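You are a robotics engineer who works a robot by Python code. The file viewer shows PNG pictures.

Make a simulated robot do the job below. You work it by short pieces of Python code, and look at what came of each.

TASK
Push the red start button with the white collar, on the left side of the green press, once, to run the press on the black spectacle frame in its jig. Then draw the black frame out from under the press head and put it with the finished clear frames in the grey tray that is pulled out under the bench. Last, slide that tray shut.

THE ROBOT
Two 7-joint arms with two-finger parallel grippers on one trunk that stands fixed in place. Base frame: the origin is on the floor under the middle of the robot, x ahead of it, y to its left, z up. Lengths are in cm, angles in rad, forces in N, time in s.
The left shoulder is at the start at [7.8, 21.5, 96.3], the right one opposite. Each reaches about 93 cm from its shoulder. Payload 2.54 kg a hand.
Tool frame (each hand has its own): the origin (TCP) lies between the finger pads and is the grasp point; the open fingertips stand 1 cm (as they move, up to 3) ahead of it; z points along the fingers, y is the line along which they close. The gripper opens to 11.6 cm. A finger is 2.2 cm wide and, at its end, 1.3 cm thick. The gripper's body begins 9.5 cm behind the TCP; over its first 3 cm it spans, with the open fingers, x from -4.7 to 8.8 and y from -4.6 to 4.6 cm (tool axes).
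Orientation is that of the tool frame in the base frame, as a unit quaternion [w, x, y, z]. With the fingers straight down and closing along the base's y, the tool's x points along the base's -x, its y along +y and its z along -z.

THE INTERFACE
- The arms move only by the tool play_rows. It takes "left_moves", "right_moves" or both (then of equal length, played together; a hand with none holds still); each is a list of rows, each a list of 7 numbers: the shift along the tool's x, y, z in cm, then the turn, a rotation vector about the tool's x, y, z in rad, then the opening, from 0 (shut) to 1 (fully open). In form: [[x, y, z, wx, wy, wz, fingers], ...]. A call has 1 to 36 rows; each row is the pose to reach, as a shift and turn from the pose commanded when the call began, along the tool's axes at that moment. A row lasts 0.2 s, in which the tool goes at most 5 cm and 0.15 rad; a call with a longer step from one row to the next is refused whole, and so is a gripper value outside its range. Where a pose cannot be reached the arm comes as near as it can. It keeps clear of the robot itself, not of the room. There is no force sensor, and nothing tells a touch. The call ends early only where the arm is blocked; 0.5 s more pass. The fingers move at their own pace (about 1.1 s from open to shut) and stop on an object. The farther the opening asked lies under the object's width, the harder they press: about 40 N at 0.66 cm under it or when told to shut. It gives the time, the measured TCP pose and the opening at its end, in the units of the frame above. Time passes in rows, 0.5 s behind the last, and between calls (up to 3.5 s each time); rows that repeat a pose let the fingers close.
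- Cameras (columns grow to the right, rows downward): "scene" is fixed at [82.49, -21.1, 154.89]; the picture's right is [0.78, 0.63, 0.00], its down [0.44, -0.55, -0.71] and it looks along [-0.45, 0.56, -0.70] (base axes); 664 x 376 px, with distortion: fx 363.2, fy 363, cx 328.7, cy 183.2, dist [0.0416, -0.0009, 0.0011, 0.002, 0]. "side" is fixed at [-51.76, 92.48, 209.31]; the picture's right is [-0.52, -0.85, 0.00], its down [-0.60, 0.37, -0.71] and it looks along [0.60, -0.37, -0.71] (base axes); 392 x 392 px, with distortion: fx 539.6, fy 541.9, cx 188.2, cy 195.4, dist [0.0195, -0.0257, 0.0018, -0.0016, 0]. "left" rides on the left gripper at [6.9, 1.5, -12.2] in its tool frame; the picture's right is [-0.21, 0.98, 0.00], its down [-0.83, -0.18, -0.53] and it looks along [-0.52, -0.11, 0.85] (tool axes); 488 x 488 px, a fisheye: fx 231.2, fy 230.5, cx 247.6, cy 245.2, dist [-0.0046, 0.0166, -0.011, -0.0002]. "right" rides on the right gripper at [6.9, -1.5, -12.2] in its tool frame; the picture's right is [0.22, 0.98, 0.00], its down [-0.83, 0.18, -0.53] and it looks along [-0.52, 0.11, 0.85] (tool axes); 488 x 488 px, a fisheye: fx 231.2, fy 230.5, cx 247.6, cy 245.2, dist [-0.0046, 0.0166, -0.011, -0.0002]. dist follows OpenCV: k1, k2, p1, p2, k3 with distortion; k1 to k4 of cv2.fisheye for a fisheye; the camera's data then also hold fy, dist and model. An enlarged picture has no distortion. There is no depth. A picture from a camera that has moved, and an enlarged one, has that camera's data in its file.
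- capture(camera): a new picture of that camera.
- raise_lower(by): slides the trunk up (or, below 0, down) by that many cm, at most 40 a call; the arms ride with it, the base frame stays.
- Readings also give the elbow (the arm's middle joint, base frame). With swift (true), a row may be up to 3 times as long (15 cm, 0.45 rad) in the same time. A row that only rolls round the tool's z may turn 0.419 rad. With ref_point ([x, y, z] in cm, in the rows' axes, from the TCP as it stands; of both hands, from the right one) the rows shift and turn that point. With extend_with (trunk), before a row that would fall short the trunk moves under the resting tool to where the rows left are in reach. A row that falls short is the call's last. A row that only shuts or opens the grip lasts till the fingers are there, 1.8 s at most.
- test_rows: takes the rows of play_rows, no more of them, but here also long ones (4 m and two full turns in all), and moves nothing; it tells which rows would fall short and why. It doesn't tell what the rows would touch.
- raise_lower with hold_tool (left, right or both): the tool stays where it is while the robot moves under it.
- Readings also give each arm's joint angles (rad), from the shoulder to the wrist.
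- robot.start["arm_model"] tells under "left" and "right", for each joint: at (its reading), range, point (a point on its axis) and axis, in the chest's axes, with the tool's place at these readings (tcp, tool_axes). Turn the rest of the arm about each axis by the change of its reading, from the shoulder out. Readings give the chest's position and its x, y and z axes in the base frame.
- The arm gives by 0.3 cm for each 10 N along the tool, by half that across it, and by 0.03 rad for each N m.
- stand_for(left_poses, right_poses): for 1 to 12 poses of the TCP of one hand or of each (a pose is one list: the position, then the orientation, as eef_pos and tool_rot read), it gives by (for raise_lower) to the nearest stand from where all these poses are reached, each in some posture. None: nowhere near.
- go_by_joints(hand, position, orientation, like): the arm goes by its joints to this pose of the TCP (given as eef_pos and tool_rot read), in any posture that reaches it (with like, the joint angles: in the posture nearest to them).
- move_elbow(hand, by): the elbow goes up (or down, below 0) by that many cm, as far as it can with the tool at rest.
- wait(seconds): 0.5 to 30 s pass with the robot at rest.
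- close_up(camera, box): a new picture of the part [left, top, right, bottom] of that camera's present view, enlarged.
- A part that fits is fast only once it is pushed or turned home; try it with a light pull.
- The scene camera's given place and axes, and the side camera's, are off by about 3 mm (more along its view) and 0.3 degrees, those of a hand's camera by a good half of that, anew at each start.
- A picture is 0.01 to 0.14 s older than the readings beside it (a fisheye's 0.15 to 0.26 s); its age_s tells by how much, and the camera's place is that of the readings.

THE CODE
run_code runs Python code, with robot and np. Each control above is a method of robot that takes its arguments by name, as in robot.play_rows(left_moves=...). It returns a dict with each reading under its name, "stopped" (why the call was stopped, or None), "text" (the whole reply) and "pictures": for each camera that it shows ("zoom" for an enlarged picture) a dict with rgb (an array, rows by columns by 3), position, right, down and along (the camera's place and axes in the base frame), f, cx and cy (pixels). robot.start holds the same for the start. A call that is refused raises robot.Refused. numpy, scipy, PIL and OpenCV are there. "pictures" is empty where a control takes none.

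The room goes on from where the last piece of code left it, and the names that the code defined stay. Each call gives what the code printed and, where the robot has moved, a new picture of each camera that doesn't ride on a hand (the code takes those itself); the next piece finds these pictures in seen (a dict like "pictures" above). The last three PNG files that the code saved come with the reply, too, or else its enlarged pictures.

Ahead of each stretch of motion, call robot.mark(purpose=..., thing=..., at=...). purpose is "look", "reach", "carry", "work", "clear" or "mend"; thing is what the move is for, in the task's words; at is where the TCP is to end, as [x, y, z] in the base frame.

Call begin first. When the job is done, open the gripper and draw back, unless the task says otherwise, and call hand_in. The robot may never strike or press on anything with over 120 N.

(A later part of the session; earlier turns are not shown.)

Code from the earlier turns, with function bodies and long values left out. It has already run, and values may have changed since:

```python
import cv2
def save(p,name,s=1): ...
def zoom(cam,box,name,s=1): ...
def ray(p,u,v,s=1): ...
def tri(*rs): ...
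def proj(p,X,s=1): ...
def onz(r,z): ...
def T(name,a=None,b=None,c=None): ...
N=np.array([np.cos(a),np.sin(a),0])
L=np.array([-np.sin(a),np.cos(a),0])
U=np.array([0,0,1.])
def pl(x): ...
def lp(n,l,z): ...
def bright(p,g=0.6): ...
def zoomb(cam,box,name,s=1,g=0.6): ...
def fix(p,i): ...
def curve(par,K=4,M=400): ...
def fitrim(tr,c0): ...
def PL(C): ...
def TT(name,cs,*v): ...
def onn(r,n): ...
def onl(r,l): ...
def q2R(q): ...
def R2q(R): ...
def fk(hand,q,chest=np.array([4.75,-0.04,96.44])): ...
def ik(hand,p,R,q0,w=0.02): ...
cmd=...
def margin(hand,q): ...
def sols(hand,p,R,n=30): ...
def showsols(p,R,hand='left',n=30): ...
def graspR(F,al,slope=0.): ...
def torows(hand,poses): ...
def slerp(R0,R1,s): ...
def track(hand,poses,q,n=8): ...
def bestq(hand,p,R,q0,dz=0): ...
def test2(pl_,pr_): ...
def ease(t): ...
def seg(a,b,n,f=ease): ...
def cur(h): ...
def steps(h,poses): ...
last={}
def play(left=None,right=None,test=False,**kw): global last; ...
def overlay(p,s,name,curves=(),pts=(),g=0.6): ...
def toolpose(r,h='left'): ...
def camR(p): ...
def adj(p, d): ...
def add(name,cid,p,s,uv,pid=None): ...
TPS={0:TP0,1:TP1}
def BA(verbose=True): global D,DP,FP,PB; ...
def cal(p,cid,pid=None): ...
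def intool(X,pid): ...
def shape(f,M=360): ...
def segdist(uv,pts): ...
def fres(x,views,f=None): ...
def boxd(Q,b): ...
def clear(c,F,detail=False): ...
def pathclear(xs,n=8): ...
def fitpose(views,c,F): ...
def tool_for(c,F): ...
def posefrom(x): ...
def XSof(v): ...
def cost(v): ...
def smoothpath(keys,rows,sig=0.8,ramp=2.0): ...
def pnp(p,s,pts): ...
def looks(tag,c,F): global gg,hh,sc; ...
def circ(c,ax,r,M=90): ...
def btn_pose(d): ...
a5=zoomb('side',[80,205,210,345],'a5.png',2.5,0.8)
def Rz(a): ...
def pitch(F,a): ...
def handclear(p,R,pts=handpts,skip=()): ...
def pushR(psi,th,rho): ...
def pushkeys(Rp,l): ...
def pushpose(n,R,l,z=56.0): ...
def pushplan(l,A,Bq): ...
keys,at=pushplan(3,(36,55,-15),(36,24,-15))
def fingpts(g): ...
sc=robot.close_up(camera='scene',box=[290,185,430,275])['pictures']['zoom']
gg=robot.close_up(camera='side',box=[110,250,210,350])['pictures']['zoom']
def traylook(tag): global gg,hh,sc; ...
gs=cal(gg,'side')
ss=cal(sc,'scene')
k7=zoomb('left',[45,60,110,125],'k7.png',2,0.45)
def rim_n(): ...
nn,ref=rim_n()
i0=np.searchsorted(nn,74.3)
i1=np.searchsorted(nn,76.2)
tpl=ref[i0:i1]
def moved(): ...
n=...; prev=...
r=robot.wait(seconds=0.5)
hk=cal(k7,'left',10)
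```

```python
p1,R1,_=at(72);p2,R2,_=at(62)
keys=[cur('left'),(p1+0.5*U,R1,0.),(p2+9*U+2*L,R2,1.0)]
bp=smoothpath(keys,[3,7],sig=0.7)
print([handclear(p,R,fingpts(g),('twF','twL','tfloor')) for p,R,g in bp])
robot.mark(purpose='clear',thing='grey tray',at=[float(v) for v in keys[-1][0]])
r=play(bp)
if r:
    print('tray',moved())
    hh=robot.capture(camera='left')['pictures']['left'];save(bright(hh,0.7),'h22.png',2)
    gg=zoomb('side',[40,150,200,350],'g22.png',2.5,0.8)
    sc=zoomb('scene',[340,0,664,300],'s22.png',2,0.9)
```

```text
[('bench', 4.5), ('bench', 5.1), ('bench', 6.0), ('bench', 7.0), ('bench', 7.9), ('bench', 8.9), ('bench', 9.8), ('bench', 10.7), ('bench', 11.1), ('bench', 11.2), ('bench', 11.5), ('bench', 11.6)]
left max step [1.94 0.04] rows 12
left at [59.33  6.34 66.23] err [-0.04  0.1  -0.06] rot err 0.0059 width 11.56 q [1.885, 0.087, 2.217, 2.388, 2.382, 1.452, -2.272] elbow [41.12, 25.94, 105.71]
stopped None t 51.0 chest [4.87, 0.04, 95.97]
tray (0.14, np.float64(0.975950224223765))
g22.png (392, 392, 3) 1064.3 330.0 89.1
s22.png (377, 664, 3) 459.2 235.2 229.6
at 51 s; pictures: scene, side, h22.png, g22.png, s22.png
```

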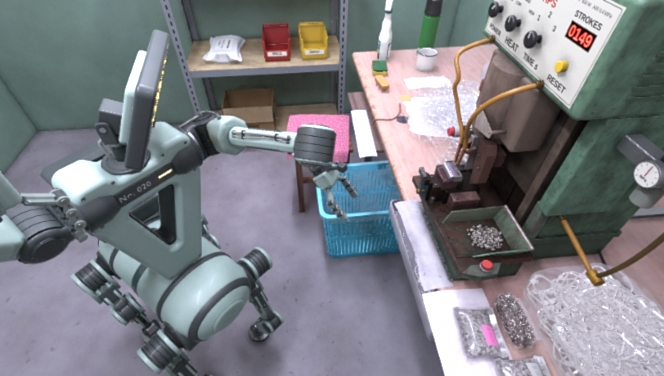

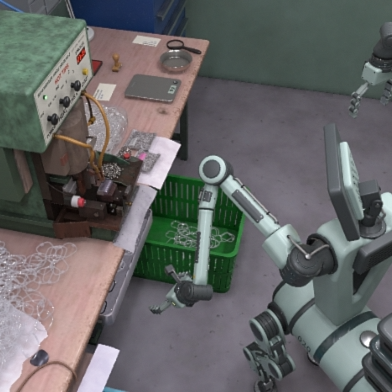

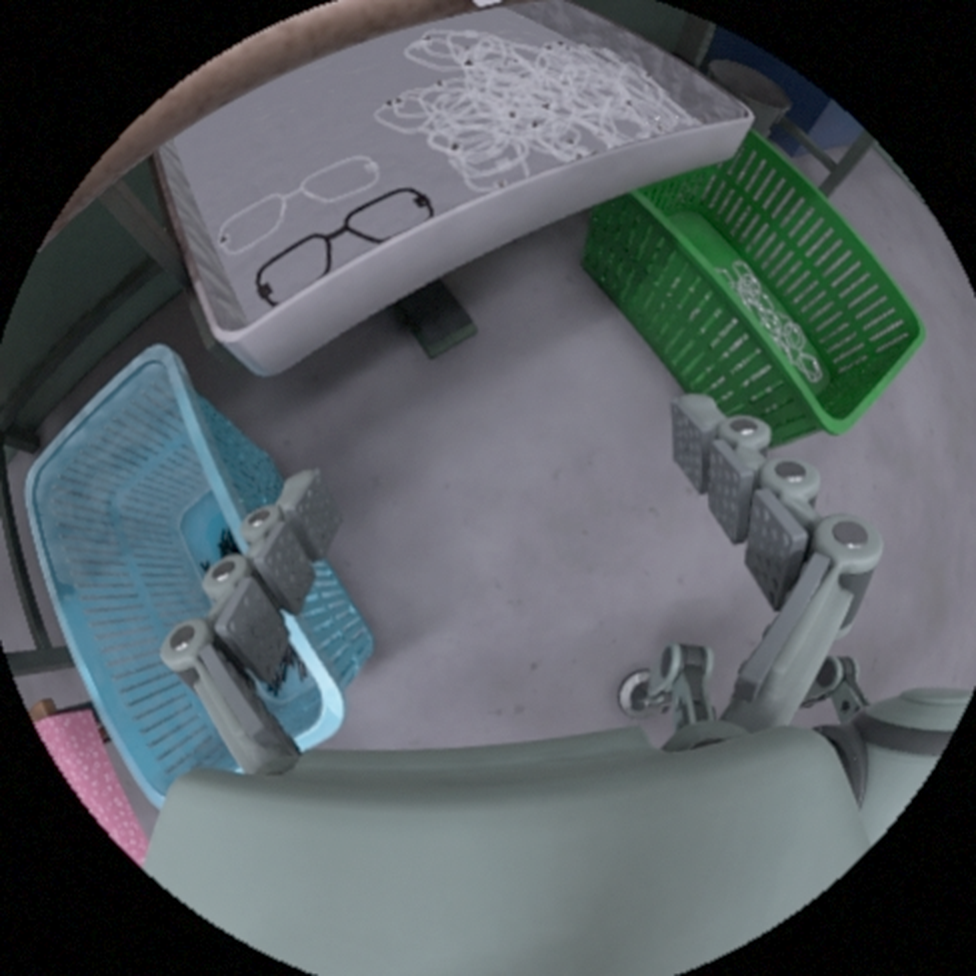

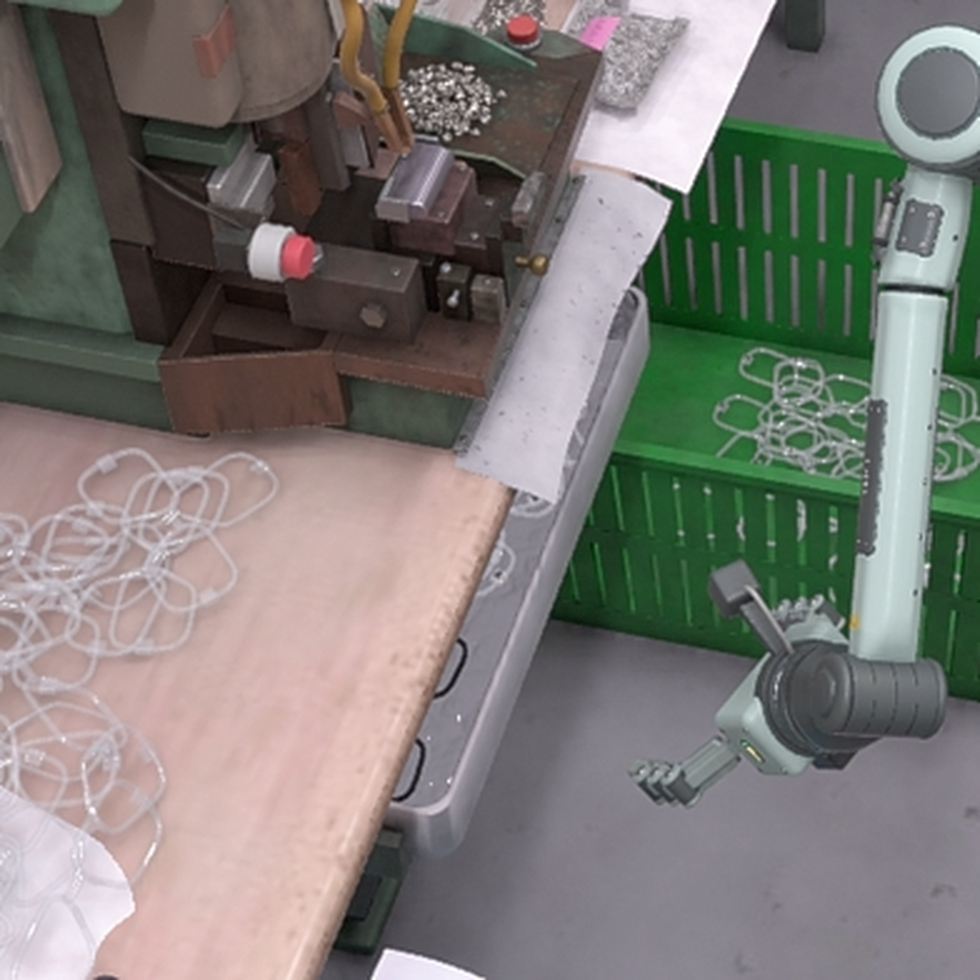

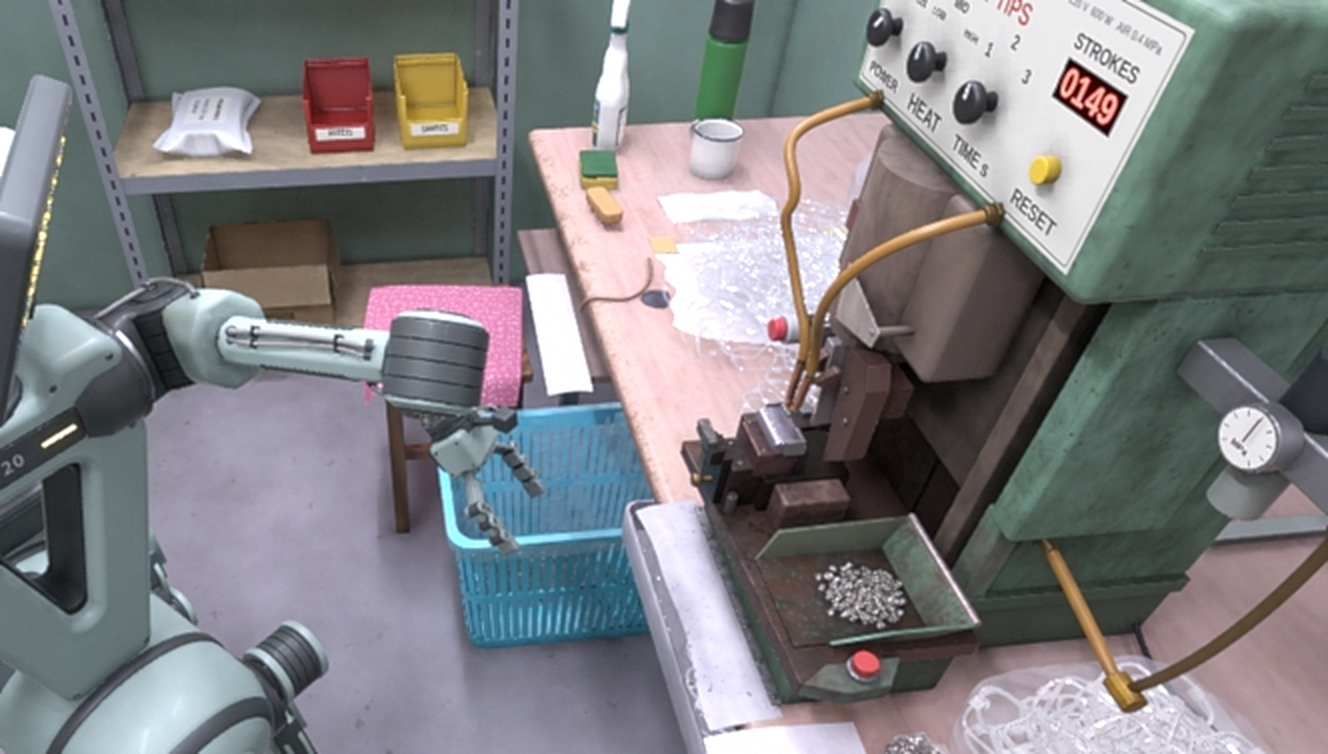

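Request:
hand_in()

```text
Handed in.
```

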